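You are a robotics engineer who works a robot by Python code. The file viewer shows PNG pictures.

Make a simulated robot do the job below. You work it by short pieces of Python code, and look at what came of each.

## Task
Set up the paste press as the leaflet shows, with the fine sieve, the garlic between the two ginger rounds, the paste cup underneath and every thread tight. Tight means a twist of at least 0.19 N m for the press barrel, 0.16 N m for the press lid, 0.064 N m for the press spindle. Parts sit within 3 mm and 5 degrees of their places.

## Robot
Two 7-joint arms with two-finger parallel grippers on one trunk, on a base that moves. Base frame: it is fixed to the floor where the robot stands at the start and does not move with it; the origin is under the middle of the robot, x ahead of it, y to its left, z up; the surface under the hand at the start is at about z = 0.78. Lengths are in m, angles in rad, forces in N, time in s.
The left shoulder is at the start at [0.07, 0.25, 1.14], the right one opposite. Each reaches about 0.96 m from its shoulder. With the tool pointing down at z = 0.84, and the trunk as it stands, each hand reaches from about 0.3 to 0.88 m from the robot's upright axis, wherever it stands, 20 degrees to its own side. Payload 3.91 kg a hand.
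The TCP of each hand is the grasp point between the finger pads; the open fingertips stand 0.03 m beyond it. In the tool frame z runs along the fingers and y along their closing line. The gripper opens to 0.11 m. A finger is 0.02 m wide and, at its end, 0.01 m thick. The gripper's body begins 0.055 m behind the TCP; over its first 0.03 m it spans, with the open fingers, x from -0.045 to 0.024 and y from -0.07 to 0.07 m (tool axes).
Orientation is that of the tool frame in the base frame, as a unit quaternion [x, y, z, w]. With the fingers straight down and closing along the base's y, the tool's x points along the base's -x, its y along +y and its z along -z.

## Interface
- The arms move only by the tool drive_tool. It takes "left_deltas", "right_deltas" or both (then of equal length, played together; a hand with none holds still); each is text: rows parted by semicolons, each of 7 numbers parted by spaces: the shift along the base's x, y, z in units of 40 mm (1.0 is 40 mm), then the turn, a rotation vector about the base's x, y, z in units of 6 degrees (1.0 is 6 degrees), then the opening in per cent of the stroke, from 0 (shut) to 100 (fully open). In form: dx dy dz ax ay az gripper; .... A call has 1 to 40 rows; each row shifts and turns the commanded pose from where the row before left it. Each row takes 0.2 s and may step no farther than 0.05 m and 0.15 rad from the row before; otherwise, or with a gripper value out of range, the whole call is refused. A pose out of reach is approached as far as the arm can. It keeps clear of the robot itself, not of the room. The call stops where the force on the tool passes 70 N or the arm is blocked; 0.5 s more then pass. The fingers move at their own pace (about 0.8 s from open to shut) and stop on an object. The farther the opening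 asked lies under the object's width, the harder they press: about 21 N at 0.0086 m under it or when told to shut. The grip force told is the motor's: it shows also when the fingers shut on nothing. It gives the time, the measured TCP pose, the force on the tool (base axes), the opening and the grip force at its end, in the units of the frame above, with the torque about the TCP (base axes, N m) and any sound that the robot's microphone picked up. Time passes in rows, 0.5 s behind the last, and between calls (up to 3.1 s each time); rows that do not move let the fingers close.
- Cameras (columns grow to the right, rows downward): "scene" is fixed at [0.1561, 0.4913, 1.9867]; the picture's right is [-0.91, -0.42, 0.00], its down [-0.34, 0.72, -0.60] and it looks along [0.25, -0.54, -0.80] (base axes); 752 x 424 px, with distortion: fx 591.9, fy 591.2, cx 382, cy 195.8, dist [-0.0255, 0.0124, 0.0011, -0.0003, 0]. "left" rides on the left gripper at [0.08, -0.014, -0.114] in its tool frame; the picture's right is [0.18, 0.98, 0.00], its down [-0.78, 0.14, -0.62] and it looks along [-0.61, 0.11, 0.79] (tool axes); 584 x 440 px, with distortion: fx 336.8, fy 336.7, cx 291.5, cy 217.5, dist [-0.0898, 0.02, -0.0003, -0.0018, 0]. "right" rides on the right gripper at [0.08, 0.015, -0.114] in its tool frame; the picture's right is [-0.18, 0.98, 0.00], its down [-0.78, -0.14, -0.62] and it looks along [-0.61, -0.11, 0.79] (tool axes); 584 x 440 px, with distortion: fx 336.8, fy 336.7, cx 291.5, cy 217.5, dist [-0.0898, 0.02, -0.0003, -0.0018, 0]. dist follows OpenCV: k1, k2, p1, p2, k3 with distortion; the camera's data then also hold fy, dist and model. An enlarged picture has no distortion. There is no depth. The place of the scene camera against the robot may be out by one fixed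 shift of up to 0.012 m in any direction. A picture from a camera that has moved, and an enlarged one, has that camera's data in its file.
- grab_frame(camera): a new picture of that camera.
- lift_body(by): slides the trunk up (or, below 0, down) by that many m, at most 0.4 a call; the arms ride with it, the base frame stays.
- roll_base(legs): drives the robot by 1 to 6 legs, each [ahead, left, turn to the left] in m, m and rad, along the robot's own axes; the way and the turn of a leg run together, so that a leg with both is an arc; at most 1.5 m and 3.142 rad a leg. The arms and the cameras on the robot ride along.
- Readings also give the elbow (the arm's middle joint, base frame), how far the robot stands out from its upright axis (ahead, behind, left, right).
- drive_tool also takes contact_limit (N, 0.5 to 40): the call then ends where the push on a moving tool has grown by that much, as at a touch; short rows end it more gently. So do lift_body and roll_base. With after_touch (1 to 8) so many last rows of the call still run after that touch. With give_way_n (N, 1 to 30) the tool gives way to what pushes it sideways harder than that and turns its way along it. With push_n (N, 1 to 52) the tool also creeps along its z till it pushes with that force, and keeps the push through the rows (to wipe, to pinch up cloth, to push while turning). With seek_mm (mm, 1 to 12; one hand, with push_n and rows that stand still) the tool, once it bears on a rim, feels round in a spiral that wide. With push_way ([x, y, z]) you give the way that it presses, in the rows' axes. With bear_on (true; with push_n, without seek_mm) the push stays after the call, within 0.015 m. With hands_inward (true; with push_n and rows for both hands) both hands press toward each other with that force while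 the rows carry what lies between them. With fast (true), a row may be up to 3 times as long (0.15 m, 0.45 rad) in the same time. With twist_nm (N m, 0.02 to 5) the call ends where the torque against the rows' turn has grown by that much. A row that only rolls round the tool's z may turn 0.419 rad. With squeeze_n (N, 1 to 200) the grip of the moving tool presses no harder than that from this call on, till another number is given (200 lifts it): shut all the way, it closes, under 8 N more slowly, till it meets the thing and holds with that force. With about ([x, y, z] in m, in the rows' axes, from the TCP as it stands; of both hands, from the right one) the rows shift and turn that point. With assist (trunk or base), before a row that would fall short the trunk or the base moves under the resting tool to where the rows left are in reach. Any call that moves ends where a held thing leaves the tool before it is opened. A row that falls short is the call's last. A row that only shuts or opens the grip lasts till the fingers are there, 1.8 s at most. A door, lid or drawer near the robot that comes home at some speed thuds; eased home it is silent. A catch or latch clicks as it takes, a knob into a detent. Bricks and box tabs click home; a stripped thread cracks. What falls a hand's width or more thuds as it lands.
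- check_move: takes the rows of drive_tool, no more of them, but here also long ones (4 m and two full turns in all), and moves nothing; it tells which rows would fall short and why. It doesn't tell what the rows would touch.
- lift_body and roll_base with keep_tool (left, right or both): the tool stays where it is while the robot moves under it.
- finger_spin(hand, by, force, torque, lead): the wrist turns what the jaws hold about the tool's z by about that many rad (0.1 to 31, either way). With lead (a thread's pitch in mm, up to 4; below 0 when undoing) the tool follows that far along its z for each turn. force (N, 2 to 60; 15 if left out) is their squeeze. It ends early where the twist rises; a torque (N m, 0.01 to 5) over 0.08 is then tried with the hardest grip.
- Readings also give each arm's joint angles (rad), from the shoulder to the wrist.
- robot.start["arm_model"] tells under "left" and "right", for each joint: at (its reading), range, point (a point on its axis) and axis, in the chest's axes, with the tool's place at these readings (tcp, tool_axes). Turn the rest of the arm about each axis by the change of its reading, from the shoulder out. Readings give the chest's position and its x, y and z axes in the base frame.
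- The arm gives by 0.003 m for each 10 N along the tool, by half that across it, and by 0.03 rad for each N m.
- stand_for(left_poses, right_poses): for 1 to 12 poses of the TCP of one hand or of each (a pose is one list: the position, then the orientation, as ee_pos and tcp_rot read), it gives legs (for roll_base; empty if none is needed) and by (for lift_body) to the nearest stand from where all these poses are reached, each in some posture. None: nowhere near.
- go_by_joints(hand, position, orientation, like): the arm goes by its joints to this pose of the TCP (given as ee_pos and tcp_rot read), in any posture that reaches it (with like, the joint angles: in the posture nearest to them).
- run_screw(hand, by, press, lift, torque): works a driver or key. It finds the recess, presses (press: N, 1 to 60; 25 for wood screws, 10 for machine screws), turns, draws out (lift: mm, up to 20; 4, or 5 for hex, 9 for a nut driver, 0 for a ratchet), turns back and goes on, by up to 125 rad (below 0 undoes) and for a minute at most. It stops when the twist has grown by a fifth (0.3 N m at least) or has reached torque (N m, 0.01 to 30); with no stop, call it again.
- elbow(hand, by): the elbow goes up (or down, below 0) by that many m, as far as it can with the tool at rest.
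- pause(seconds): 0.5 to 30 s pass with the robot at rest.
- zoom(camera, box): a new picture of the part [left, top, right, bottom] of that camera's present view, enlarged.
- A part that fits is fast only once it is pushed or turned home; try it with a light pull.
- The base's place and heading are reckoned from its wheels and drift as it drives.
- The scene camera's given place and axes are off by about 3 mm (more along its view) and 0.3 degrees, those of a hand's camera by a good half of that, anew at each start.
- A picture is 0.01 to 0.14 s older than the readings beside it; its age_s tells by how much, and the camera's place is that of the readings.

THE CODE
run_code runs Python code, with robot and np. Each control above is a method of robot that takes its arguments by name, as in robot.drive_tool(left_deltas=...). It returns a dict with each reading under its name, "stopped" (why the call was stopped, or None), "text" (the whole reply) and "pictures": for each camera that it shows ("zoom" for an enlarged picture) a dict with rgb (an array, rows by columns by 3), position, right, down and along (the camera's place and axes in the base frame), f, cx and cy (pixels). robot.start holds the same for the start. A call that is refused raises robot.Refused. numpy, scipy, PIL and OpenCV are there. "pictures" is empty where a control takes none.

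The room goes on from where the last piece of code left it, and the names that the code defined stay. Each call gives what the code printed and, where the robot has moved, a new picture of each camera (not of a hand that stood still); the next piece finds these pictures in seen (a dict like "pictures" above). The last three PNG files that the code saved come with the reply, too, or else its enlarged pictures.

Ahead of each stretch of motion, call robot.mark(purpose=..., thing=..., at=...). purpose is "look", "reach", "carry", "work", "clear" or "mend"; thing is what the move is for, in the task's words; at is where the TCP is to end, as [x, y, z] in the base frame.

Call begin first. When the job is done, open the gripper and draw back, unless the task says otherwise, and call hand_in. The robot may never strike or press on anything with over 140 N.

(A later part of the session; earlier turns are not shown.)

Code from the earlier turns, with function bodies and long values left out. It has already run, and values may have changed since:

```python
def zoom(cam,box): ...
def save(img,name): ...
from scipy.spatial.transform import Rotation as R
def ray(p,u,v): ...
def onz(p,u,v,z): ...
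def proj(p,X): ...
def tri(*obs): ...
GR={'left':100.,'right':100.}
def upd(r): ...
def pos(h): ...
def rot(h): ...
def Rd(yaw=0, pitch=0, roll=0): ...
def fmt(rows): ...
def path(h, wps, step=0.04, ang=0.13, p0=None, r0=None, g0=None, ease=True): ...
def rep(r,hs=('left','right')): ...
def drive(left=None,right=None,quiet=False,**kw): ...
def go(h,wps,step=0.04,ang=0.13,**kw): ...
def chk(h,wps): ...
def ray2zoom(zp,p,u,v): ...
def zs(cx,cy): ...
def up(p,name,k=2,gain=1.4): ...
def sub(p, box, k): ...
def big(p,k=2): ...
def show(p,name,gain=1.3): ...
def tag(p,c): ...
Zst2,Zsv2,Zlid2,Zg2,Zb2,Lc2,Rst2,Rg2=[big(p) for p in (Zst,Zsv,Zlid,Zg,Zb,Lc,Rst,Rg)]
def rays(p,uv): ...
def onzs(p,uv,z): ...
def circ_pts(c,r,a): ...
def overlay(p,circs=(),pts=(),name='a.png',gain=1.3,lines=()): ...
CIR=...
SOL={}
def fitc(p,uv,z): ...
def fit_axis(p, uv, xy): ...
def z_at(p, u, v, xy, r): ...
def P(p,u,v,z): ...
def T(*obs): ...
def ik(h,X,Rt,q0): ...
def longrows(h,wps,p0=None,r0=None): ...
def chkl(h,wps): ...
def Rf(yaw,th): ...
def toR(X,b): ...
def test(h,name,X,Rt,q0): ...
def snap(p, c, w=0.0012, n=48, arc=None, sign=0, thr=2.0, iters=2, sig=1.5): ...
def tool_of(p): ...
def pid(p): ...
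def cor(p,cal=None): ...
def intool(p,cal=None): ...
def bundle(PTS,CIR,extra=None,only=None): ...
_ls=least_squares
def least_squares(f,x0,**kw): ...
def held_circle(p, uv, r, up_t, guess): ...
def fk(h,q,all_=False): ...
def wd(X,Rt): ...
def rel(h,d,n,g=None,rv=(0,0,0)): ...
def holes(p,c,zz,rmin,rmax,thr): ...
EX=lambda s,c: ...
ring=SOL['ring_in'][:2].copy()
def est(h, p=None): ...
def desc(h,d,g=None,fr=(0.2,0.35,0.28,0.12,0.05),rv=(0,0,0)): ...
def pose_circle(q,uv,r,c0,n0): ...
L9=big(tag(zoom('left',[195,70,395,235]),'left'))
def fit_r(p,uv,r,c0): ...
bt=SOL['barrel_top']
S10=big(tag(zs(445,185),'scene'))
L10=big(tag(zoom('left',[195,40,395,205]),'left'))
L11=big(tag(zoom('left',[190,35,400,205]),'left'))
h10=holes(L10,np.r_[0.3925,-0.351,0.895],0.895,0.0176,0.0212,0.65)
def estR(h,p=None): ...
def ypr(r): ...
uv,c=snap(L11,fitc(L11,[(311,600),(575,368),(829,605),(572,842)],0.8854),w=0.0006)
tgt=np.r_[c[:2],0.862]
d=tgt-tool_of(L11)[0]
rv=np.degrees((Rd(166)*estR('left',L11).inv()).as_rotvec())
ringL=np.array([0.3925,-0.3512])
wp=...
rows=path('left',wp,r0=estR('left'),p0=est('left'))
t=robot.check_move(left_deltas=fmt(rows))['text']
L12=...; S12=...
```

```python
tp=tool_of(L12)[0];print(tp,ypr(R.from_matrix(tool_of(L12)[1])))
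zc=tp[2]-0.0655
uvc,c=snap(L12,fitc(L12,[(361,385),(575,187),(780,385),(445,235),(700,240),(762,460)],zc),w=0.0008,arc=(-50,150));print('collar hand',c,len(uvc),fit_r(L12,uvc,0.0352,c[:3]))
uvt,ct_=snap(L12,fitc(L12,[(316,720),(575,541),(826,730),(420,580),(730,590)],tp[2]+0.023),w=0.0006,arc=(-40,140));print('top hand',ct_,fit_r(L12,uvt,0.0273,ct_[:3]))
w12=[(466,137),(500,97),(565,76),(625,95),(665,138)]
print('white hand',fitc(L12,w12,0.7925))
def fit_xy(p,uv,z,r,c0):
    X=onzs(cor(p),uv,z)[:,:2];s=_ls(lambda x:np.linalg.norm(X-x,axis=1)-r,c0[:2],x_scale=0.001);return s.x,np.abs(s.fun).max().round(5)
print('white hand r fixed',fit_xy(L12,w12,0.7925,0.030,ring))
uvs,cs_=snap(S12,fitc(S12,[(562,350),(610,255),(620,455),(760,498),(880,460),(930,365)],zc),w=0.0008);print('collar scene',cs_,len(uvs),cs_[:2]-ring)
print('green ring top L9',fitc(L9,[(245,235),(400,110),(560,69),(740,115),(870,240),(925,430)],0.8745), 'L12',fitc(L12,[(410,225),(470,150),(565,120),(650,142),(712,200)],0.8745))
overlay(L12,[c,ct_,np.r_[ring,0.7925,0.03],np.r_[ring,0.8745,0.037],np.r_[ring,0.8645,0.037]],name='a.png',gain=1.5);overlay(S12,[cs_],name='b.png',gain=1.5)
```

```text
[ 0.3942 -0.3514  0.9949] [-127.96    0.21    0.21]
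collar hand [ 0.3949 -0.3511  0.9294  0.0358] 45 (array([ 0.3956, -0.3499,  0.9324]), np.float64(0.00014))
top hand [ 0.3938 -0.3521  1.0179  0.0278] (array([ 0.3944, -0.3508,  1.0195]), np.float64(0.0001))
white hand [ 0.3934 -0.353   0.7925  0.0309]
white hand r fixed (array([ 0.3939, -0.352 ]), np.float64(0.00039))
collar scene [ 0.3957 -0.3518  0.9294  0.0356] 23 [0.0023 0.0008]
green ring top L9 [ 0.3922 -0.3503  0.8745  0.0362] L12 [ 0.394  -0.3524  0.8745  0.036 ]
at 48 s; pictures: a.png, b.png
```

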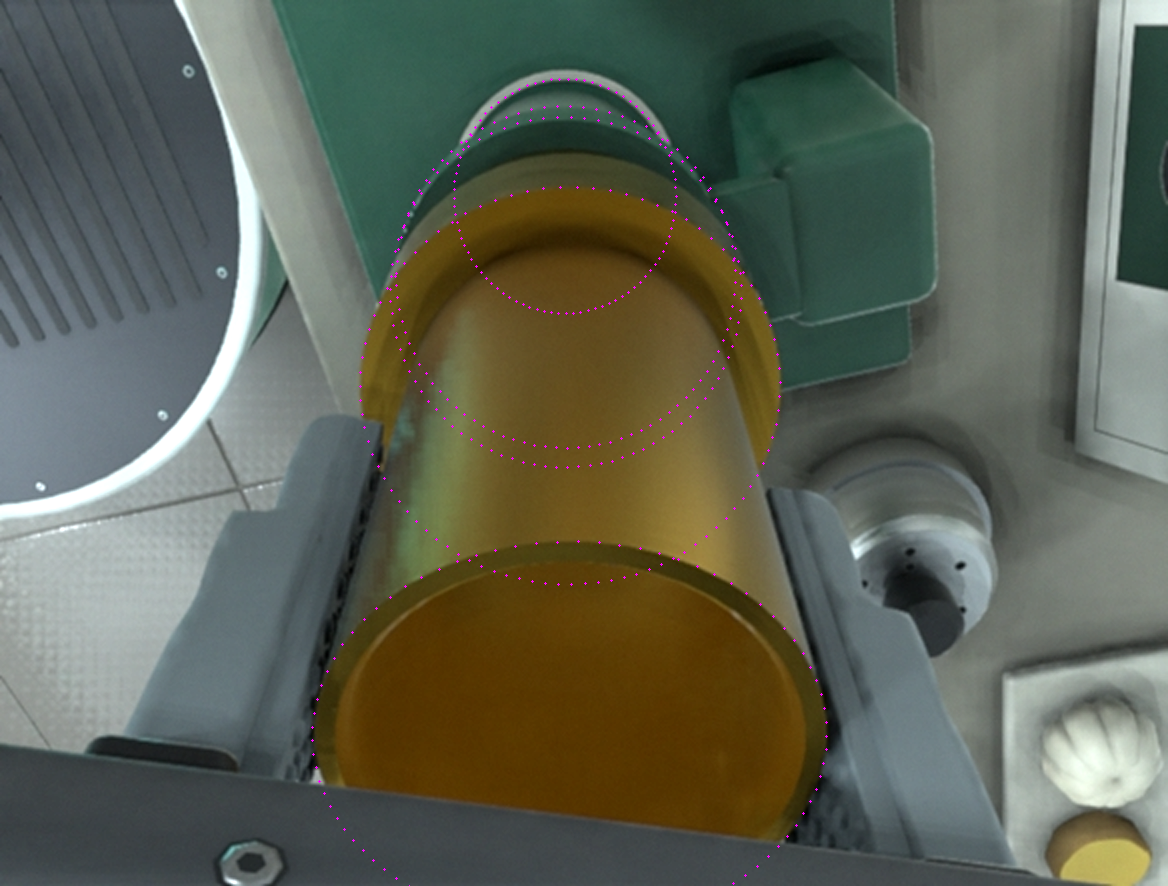

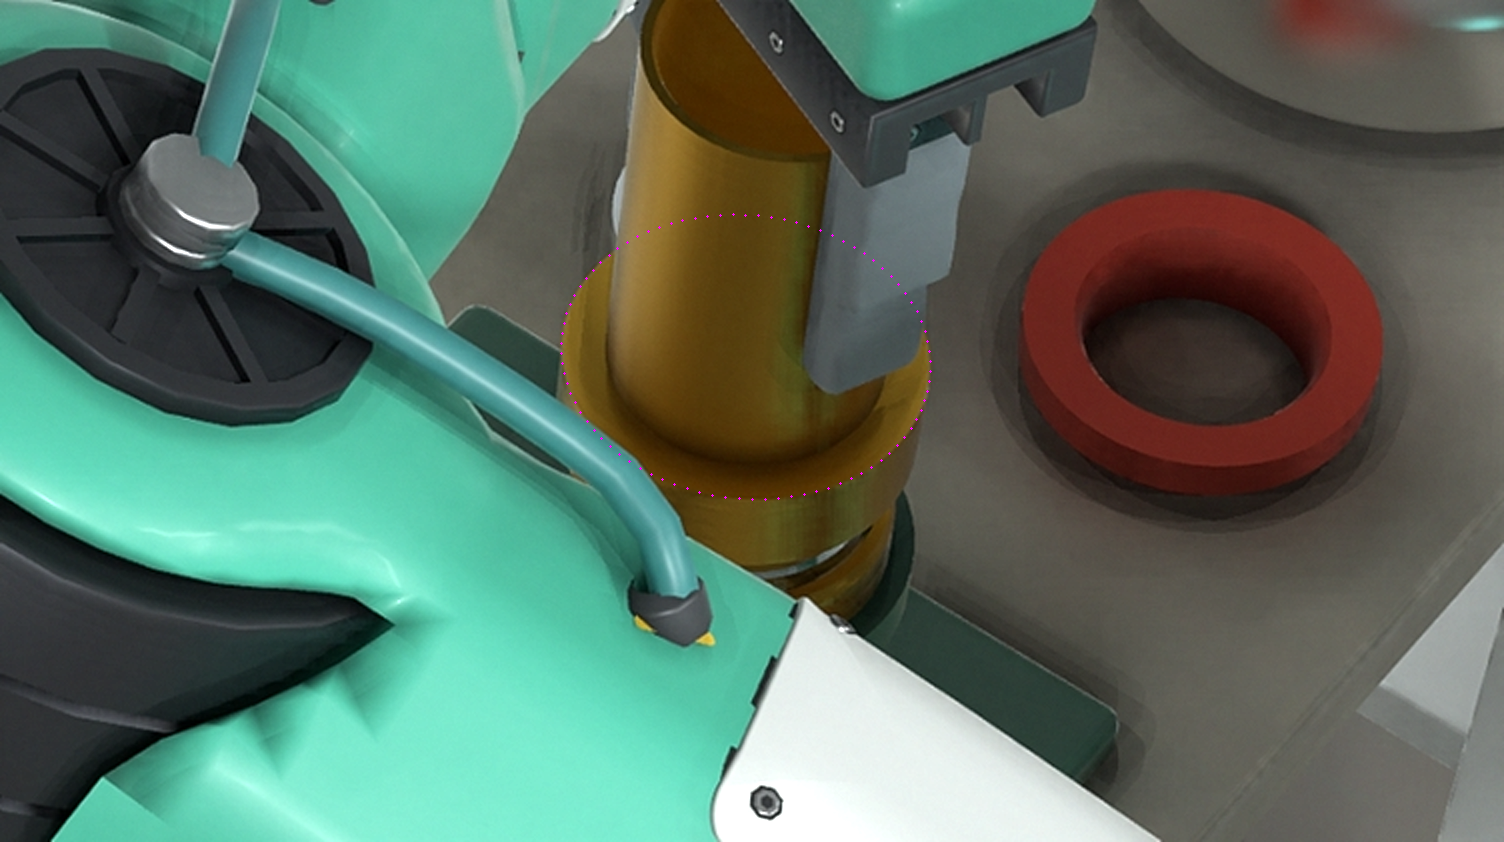

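```python
Rn=estR('left',L12);dR=Rd(232)*Rn.inv();rv=np.degrees(dR.as_rotvec());low=Rn.apply([0,0,0.075]);sh=dR.apply(low)-low;print(rv,sh)
d=np.array([-0.0017,-0.0011,0])-sh;d[2]=-0.012
r=drive(left=desc('left',d,fr=(0.6,0.4),rv=rv)+rel('left',[0,0,-0.026],10),contact_limit=5)
print(tool_of(tag(r['pictures']['left'],'left'))[0] if 'left' in r['pictures'] else None)
L13=big(tag(zoom('left',[190,20,400,170]),'left'));S13=big(tag(zs(445,175),'scene'));show(L13,'a.png',1.5);show(S13,'b.png',1.6)
```

```text
[-0.0149  0.2748 -0.0746] [-0.0004 -0.     -0.    ]
stopped: stopped in row 9 (left hand): the force on the tool changed by as much as was asked; the commanded pose now lies on the row's line, as far along as the tool got | clock 49.9
 left pos [0.3921, -0.3527, 0.9717] ypr [-127.9    -0.31    0.11] F [-0.6, -2.9, -6.7] T [0.07, -0.06, -0.07] w 0.0541 grip 21.5
   q [1.969, 0.26, -1.977, 1.792, -1.239, 1.208, 2.548] elbow [0.3926, -0.0013, 1.2846]
None
at 50 s; pictures: scene, left, a.png, b.png
```

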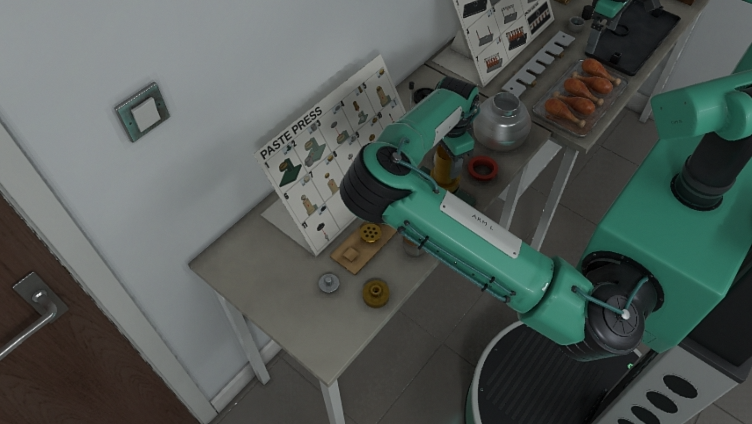

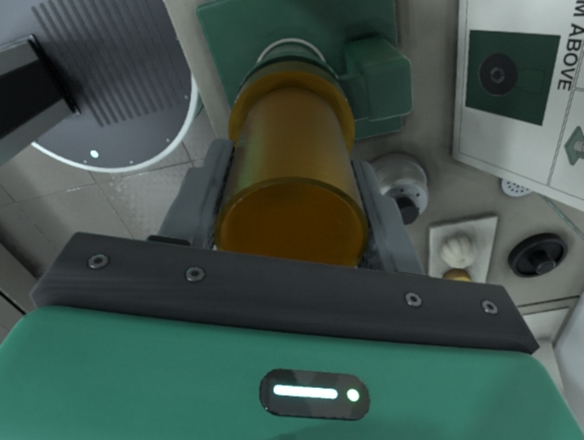

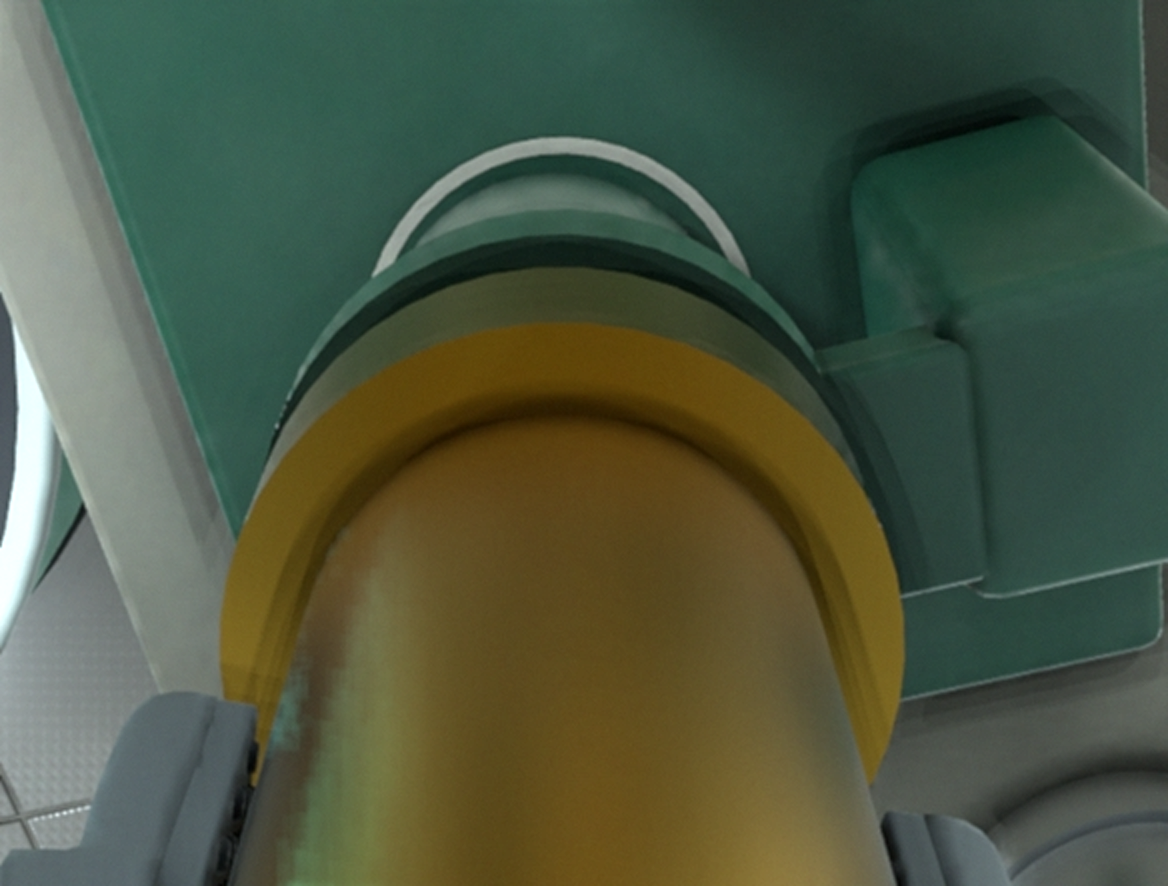

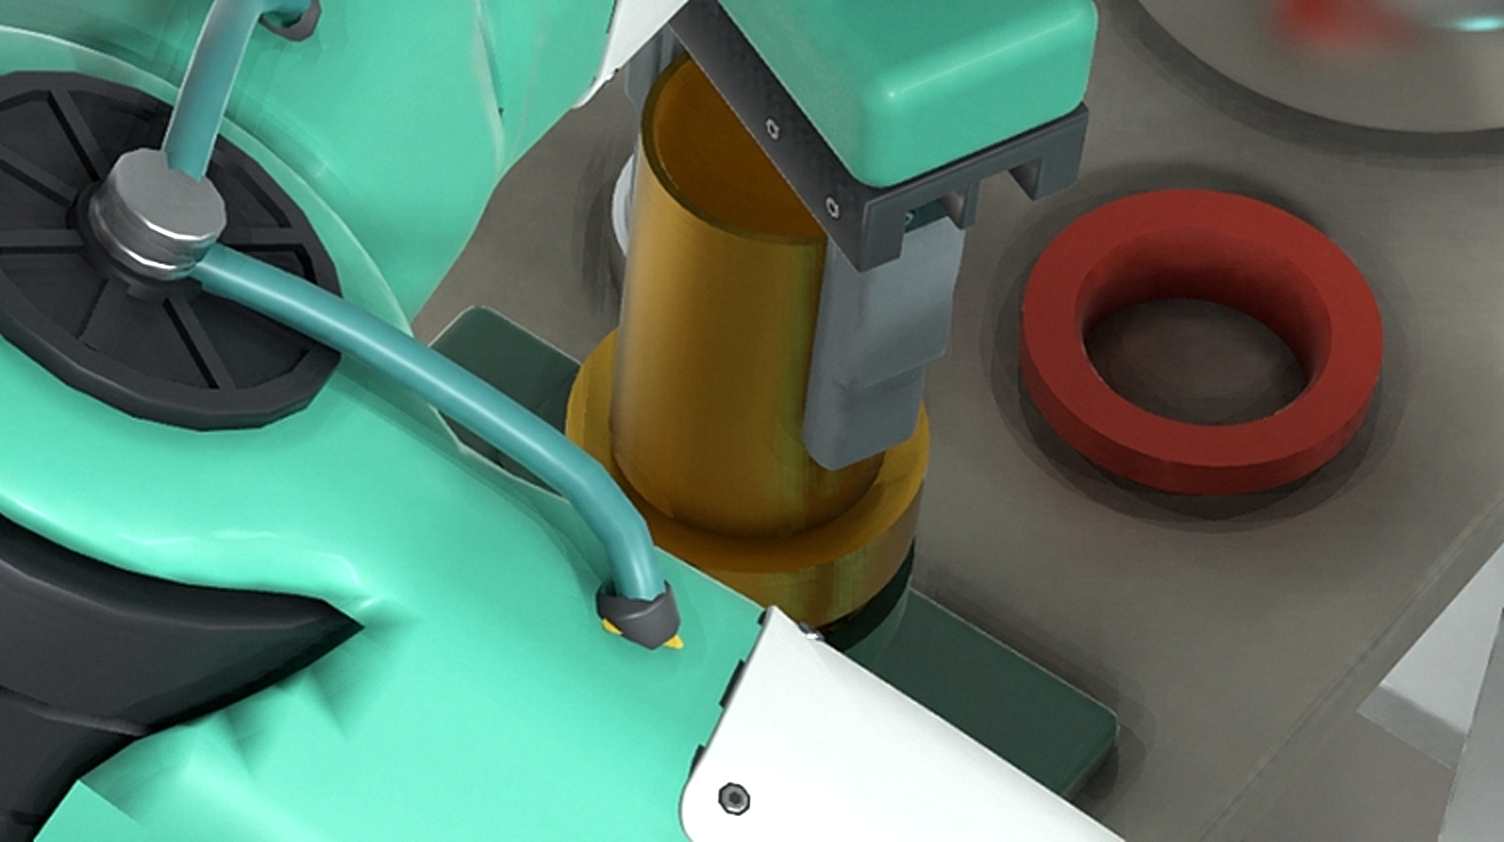

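```python
r=upd(robot.pause(seconds=0.8));rep(r,['left'])
tp=tool_of(L13)[0];print(tp,ypr(R.from_matrix(tool_of(L13)[1])))
zc=tp[2]-0.0655
uvc,c=snap(L13,fitc(L13,[(220,640),(570,322),(904,630),(360,390),(760,385),(872,780)],zc),w=0.0006,arc=(-50,150));print('collar hand',c,len(uvc))
print('green top',fitc(L13,[(280,420),(390,290),(560,235),(720,275),(820,375)],0.8745), 'white',fit_xy(L13,[(384,268),(450,185),(560,146),(670,185),(738,268)],0.7925,0.030,ring))
print('collar bottom z',z_at(L13,565,267,c,c[3]))
uvs,cs_=snap(S13,fitc(S13,[(566,425),(612,330),(760,573),(880,535),(929,440)],zc),w=0.0008);print('collar scene',cs_,len(uvs),cs_[:2]-ring)
```

```text
stopped: None | clock 50.7
 left pos [0.3921, -0.3526, 0.9717] ypr [-127.9    -0.31    0.11] F [-1.0, -3.3, -6.8] T [0.09, -0.14, -0.03] w 0.0541 grip 20.6
   q [1.969, 0.26, -1.977, 1.792, -1.239, 1.208, 2.548] elbow [0.3926, -0.0013, 1.2846]
[ 0.391  -0.3536  0.9722] [-127.9    -0.18   -0.08]
collar hand [ 0.3912 -0.3534  0.9067  0.0358] 46
green top [ 0.3914 -0.3534  0.8745  0.0362] white (array([ 0.3913, -0.3529]), np.float64(0.00025))
collar bottom z 0.8858606599211121
collar scene [ 0.3935 -0.3524  0.9067  0.0355] 21 [0.0001 0.0002]
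at 51 s; pictures: scene
```

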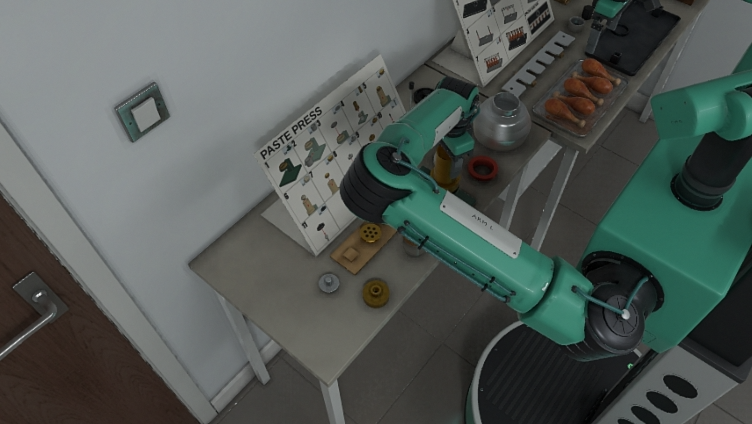

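```python
def turn(h,deg,per,g=None):
    n=int(round(abs(deg)/per));return rel(h,[0,0,0],n,g,rv=(0,0,-deg))
robot.mark(purpose='work',thing='press barrel',at=[ringL[0],ringL[1],0.966])
r=drive(left=turn('left',306,9),push_n=4,twist_nm=0.13);print([l for l in r['text'].split('\n') if ':' not in l or 'allow' in l or 'sound' in l or 'push' in l])
```

```text
stopped: None | clock 58.0
 left pos [0.3937, -0.3542, 0.9693] ypr [-73.9   -0.32  -0.05] F [3.1, -5.0, -0.5] T [0.02, 0.06, 0.04] w 0.0541 grip 21.6
   q [1.66, 0.33, -1.623, 1.791, -1.499, 1.522, -2.726] elbow [0.4189, 0.0183, 1.1746]
["left joints allow a turn about the tool's z of: [0.175, -5.76]"]
at 58 s; pictures: scene, left
```

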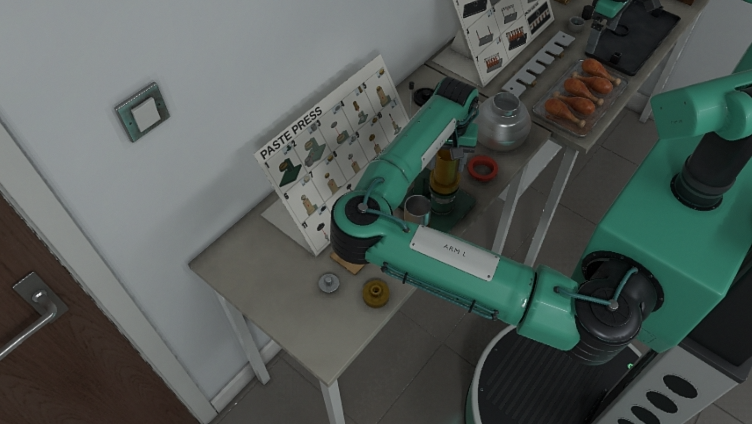

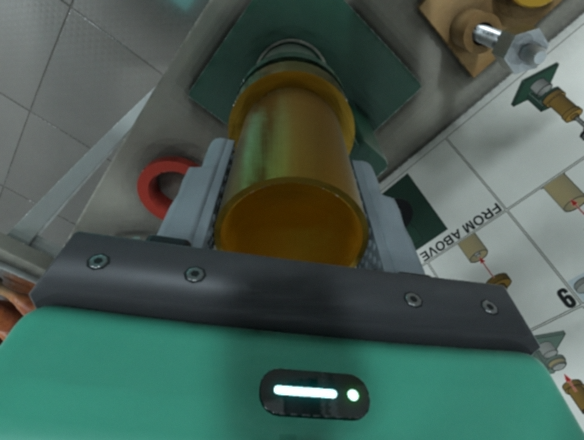

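```python
L14=big(tag(zoom('left',[190,20,400,170]),'left'));S14=big(tag(zs(445,195),'scene'))
tp=tool_of(L14)[0];print(tp,ypr(R.from_matrix(tool_of(L14)[1])))
zc=tp[2]-0.0655
uvc,c=snap(L14,fitc(L14,[(220,640),(570,322),(904,630),(360,390),(760,385),(872,780)],zc),w=0.0006,arc=(10,200));print('collar hand',c,len(uvc))
CORN=[P(Zst2,226,470,0.7925),P(Zst2,1176,415,0.7925),P(Zst2,800,835,0.7925)]
overlay(L14,[c],name='a.png',gain=1.5);overlay(S14,[np.r_[ring,0.9067,0.0355],SOL['white']],pts=CORN,name='b.png',gain=1.6)
```

```text
[ 0.3938 -0.3535  0.969 ] [-73.93  -0.17   0.04]
collar hand [ 0.3939 -0.3532  0.9035  0.0358] 45
at 58 s; pictures: a.png, b.png
```

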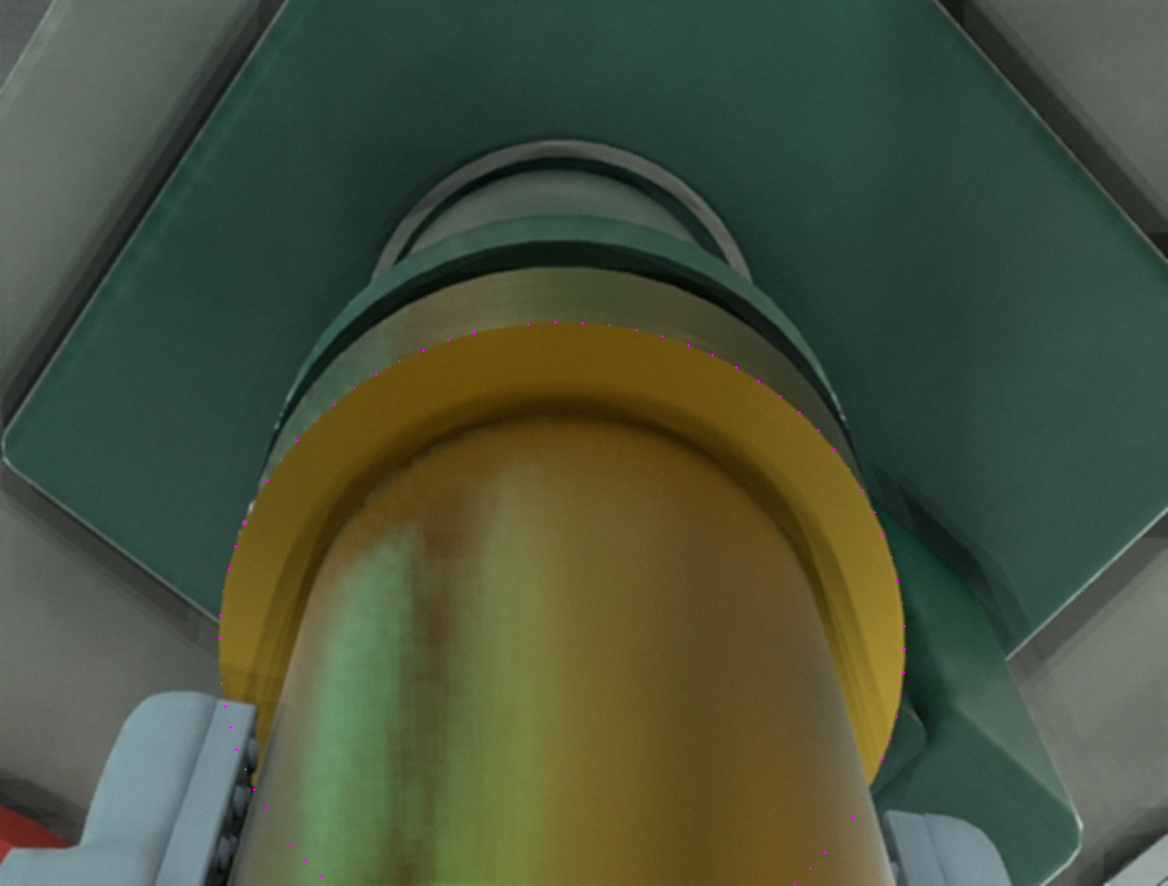

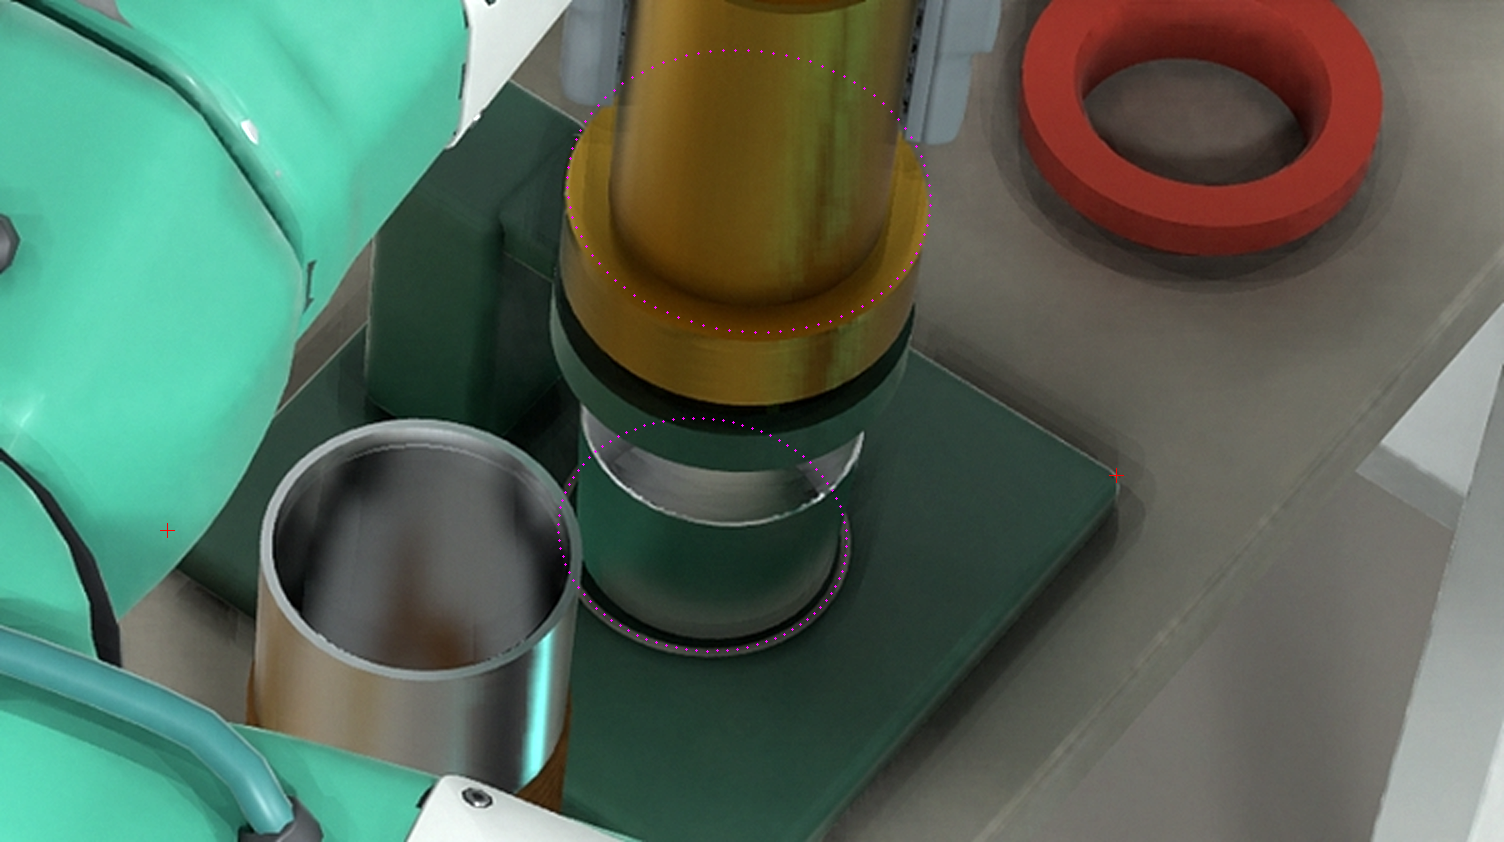

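```python
def regrip(h,deg,gopen,shift=(0,0,0)):
    n=int(np.ceil(deg/23.))
    rows=[[0]*6+[gopen]]+rel(h,shift,1,gopen,rv=(0,0,6))+rel(h,[0,0,0],n,gopen,rv=(0,0,deg-6))+[[0]*6+[gopen]]+[[0]*6+[0]]
    return drive(**{h:rows})
def extra_lines(r): print([l for l in r['text'].split('\n') if not l.startswith(('left_','right_','clock','chest','trunk','robot x','stands'))])
r=regrip('left',300,62,(0.0003,-0.0005,0))
r=drive(left=turn('left',297,9),push_n=4,twist_nm=0.13);extra_lines(r)
```

```text
stopped: None | clock 63.8
 left pos [0.3919, -0.3547, 0.9681] ypr [-133.84   -0.21   -0.09] F [-1.6, 2.2, 2.0] T [-0.01, -0.01, 0.01] w 0.0539 grip 21.0
   q [1.826, 0.302, -1.822, 1.787, -1.365, 1.349, 2.487] elbow [0.4045, 0.0145, 1.2366]
stopped: None | clock 70.8
 left pos [0.3938, -0.3532, 0.9664] ypr [-70.62  -0.16  -0.03] F [2.5, -1.2, 2.8] T [-0.05, 0.05, 0.03] w 0.0539 grip 21.3
   q [1.625, 0.328, -1.595, 1.789, -1.527, 1.548, -2.669] elbow [0.4211, 0.0173, 1.1619]
["left joints allow a turn about the tool's z of: [0.175, -6.109]"]
at 71 s; pictures: scene, left
```

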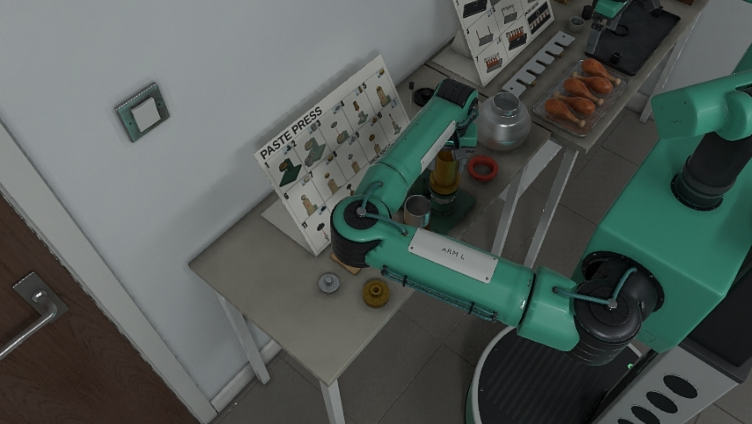

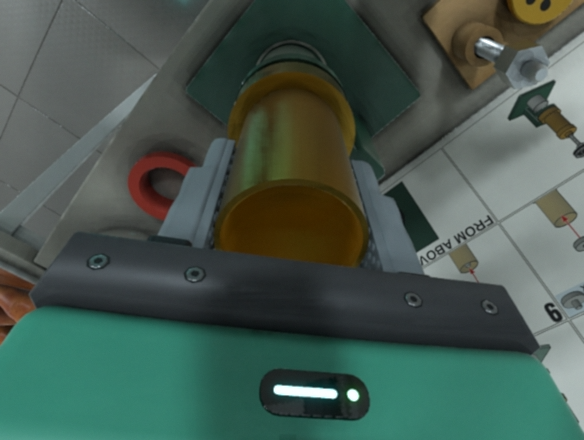

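```python
def collar_z(name='b.png'):
    S=big(tag(zs(445,195),'scene'))
    best=None
    uv,c=snap(S,np.r_[ring,ZC[0],0.0355],w=0.002,arc=(20,190),iters=2,sign=-1)
    z=fit_axis(S,uv,ring);overlay(S,[np.r_[ring,z[0]],SOL['white']],pts=CORN,name=name,gain=1.6);return z
ZC=[0.902];print(collar_z())
```

```text
(array([0.9012, 0.0354]), np.float64(0.0003))
at 71 s; pictures: b.png
```

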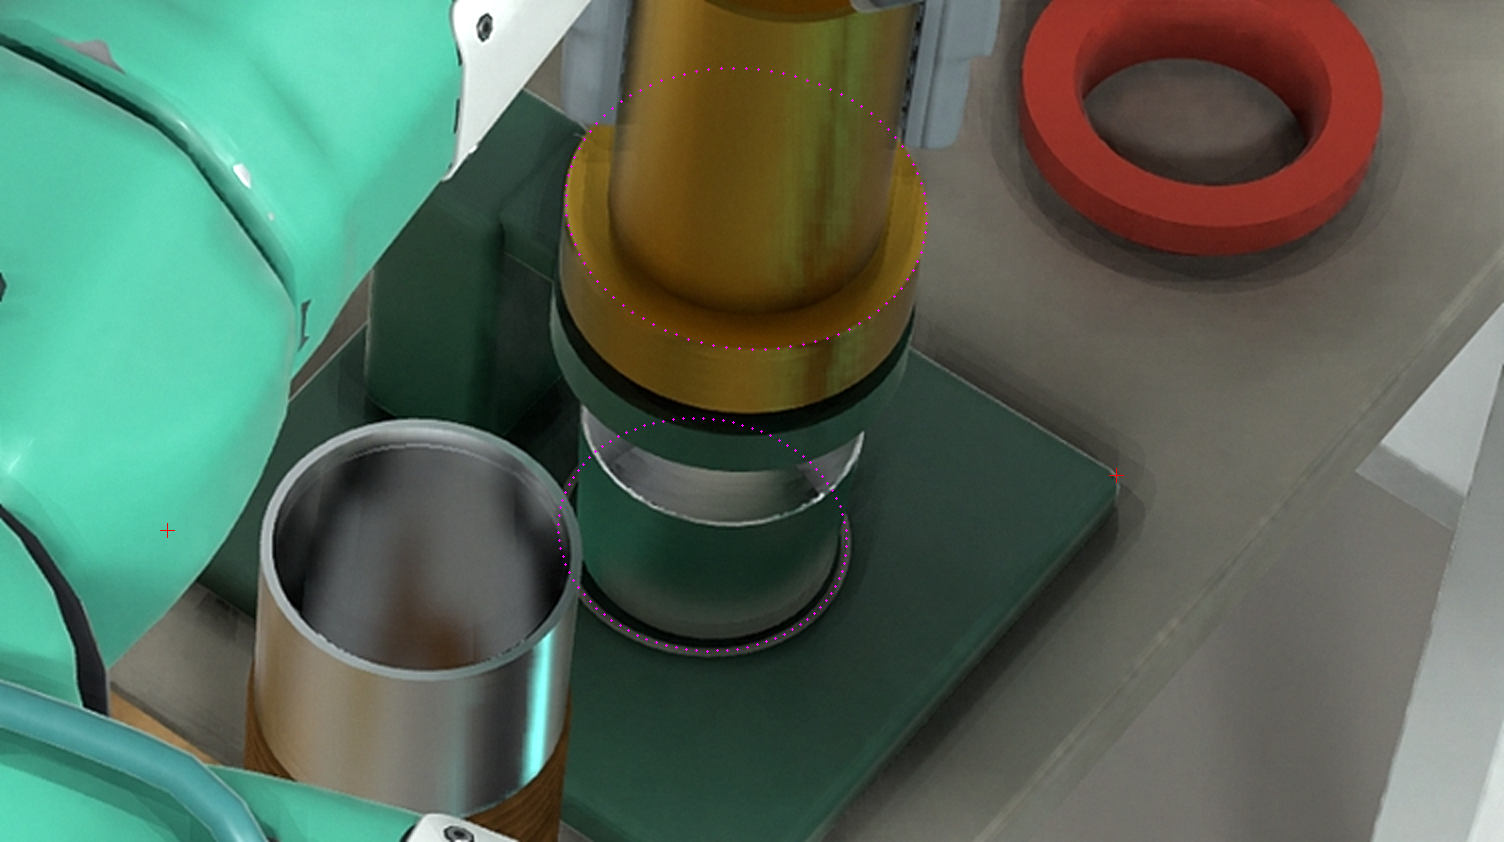

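```python
r=regrip('left',300,62)
r=drive(left=turn('left',297,9),push_n=4,twist_nm=0.13);extra_lines(r)
ZC=[0.899];print(collar_z())
```

```text
stopped: None | clock 75.7
 left pos [0.3917, -0.3534, 0.964] ypr [-130.61   -0.21   -0.1 ] F [-1.5, 2.2, 0.1] T [-0.05, 0.02, -0.02] w 0.054 grip 20.8
   q [1.726, 0.319, -1.721, 1.789, -1.449, 1.438, 2.559] elbow [0.4159, 0.0167, 1.1997]
stopped: None | clock 82.7
 left pos [0.3921, -0.3538, 0.9612] ypr [-67.83  -0.35   0.1 ] F [4.9, 1.0, 3.7] T [0.0, 0.01, -0.01] w 0.0538 grip 20.9
   q [1.597, 0.328, -1.578, 1.791, -1.552, 1.562, -2.615] elbow [0.4202, 0.0213, 1.1531]
["left joints allow a turn about the tool's z of: [0.349, -5.585]"]
(array([0.8989, 0.0355]), np.float64(0.0002))
at 83 s; pictures: scene, left, b.png
```

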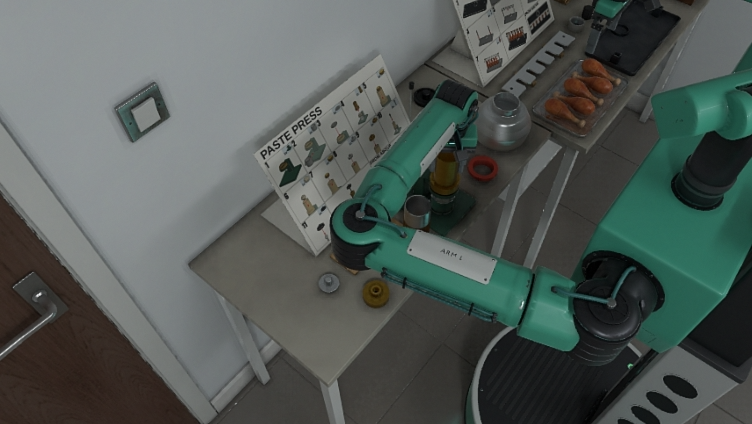

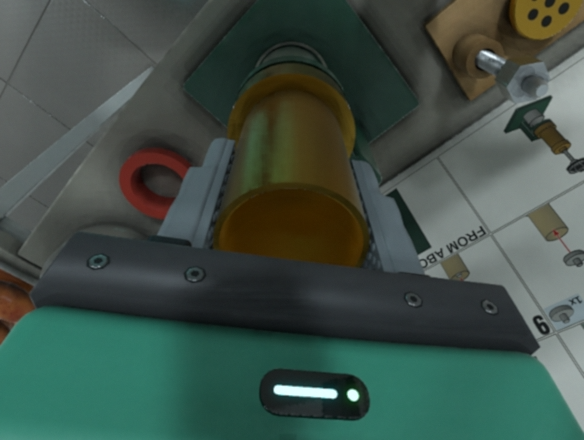

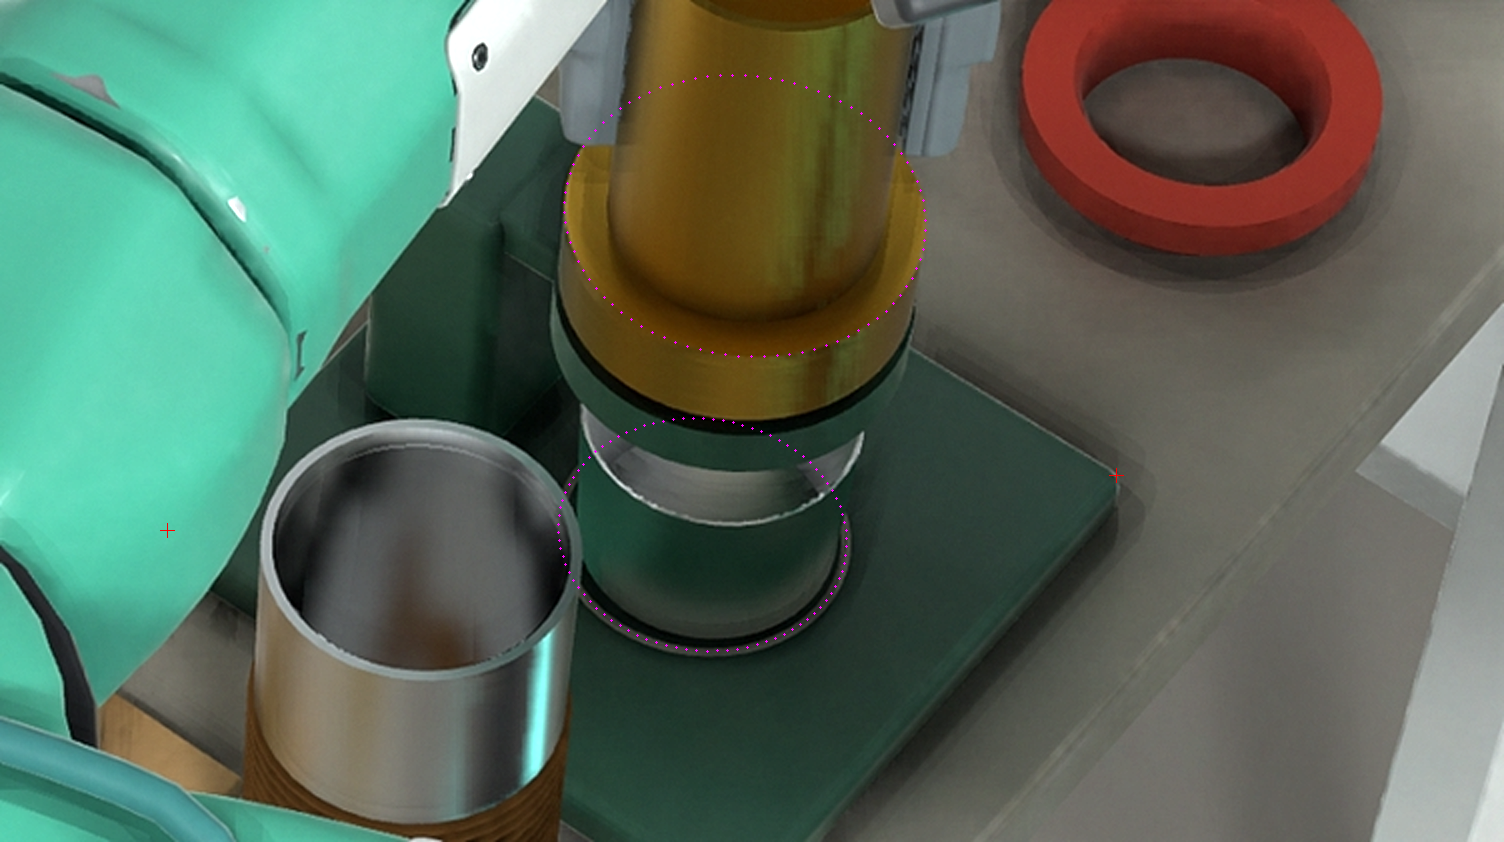

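```python
r=regrip('left',260,62,(0.0003,0,0))
r=drive(left=turn('left',260,6.5),push_n=4,twist_nm=0.13);extra_lines(r)
ZC=[0.8975];print(collar_z())
```

```text
stopped: None | clock 87.5
 left pos [0.3935, -0.3518, 0.9598] ypr [-167.71   -0.34   -0.04] F [0.8, 3.4, 0.4] T [-0.06, -0.02, -0.06] w 0.0541 grip 21.4
   q [1.613, 0.328, -1.616, 1.789, -1.536, 1.527, 1.922] elbow [0.4184, 0.0192, 1.1663]
stopped: stopped in row 27 (left hand): the torque grew by the amount asked; the commanded pose is now the measured one | clock 93.3
 left pos [0.3935, -0.3527, 0.9584] ypr [30.27 -0.47 -0.01] F [-0.4, 2.5, -0.2] T [0.06, 0.09, -0.17] w 0.0541 grip 20.9
   q [1.581, 0.328, -1.583, 1.791, -1.571, 1.562, -0.904] elbow [0.4224, 0.0175, 1.1526]
["left joints allow a turn about the tool's z of: [2.094, -3.84]", 'stopped in row 27 (left hand): the torque grew by the amount asked; the commanded pose is now the measured one']
(array([0.8978, 0.0356]), np.float64(0.0002))
at 93 s; pictures: scene, left, b.png
```

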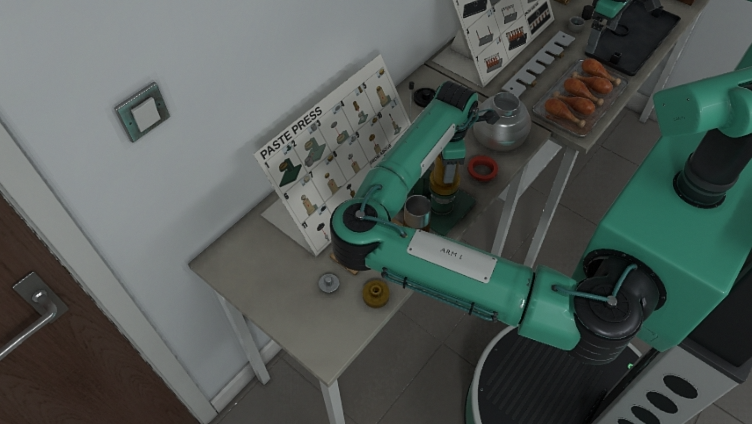

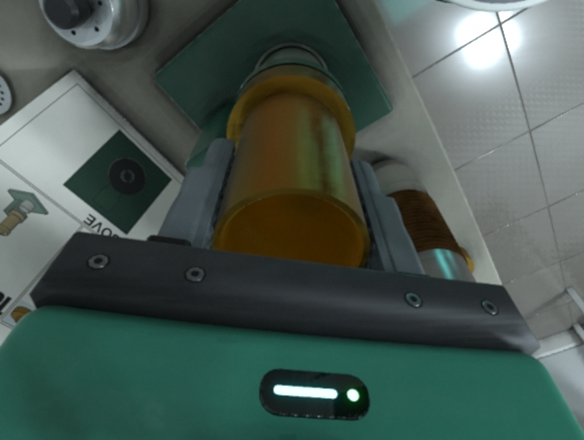

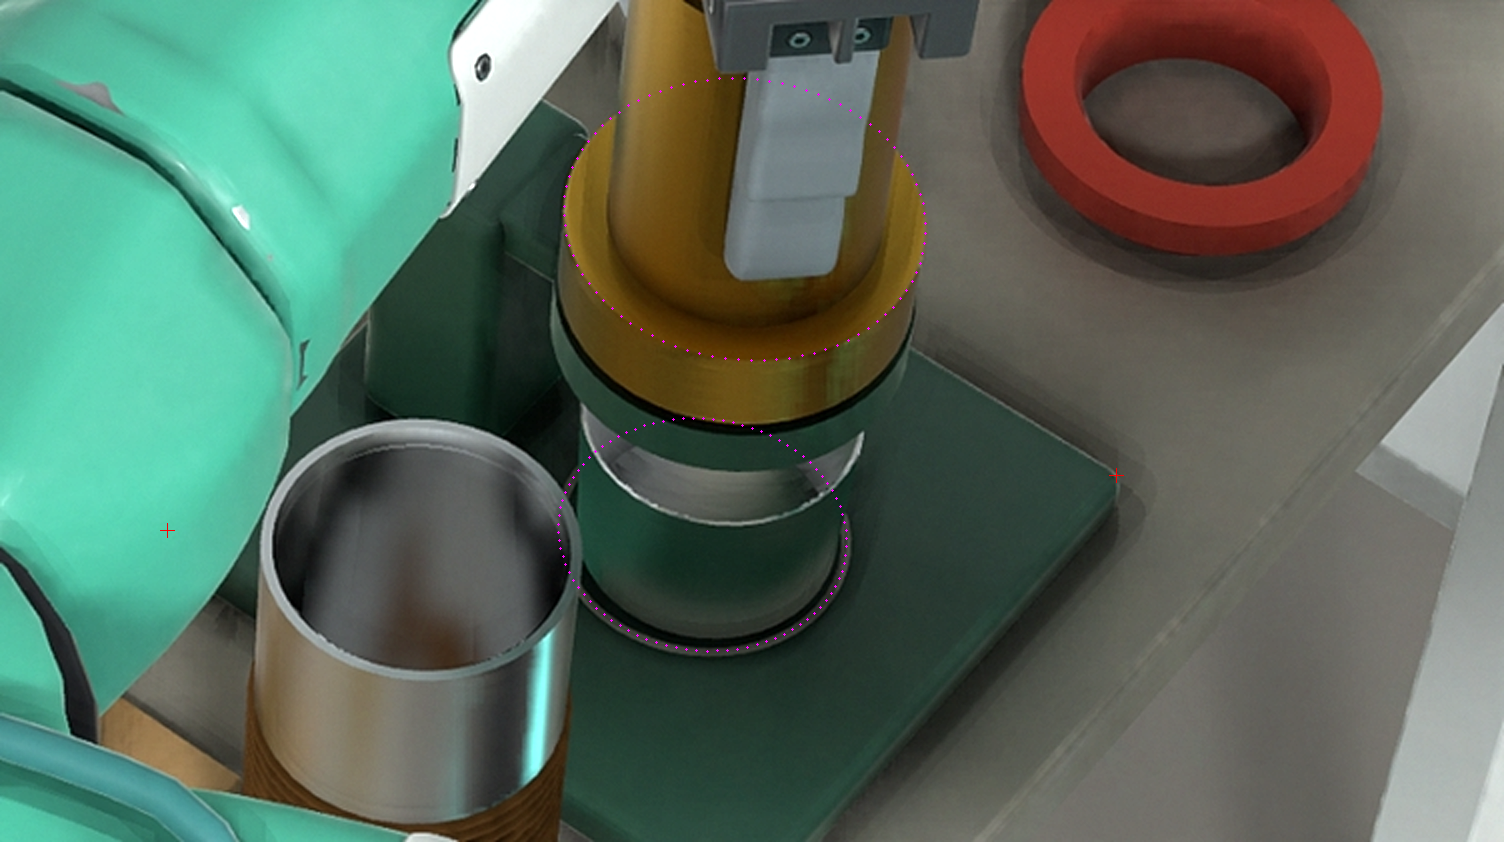

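```python
def tighten(h,goal,step=1.5,maxn=14):
    log=[]
    for i in range(maxn):
        r=drive(**{h:rel(h,[0,0,0],1,rv=(0,0,-step))+[[0]*6+[GR[h]]]*2},quiet=True)
        tz=r[h+'_ft_torque'][2];log.append((ypr(rot(h))[0],tz));print(i,ypr(rot(h))[0],r[h+'_ft_torque'],r[h+'_wrist_force'],r['stopped'],[l for l in r['text'].split('\n') if 'sound' in l or 'heard' in l or 'mean' in l])
        if tz>=goal or r['stopped']: break
    return r
r=tighten('left',0.27,step=1.5,maxn=5)
```

```text
0 29.66 [-0.02, -0.13, 0.19] [0.4, 1.9, 0.5] None ['left_mean force: [0.65, 2.41, -0.07]', 'right_mean force: [-0.29, -0.04, -0.34]']
1 27.91 [-0.08, -0.09, 0.26] [-0.7, 1.2, 0.1] None ['left_mean force: [-1.58, 1.17, -0.31]', 'right_mean force: [-0.02, -0.07, 0.21]']
2 26.82 [-0.03, -0.09, 0.26] [-1.8, 0.8, 0.3] None ['left_mean force: [-1.37, 1.53, -0.33]', 'right_mean force: [0.09, 0.04, -0.3]']
3 24.96 [-0.07, 0.04, 0.25] [-1.7, 1.4, 0.5] None ['left_mean force: [-1.47, 1.65, -0.34]', 'right_mean force: [0.05, 0.11, -0.08]']
4 23.54 [-0.06, -0.07, 0.26] [-1.8, 1.3, 0.0] None ['left_mean force: [-2.29, 1.23, -0.32]', 'right_mean force: [-0.15, -0.05, 0.03]']
at 97 s; pictures: scene, left
```

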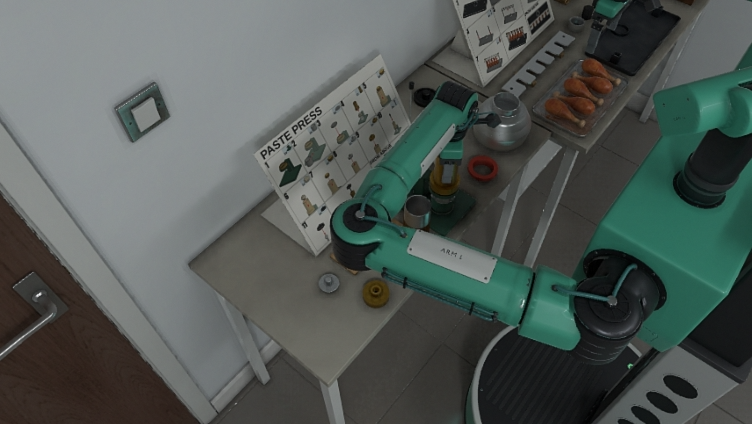

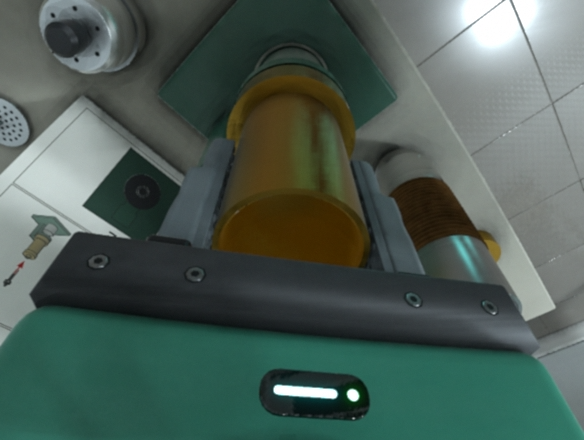

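```python
print(collar_z())
tz=[];
r=upd(robot.pause(seconds=0.6));print(r['left_ft_torque'])
```

```text
(array([0.8976, 0.0355]), np.float64(0.0002))
[-0.06, -0.05, 0.3]
at 98 s; pictures: scene, b.png
```

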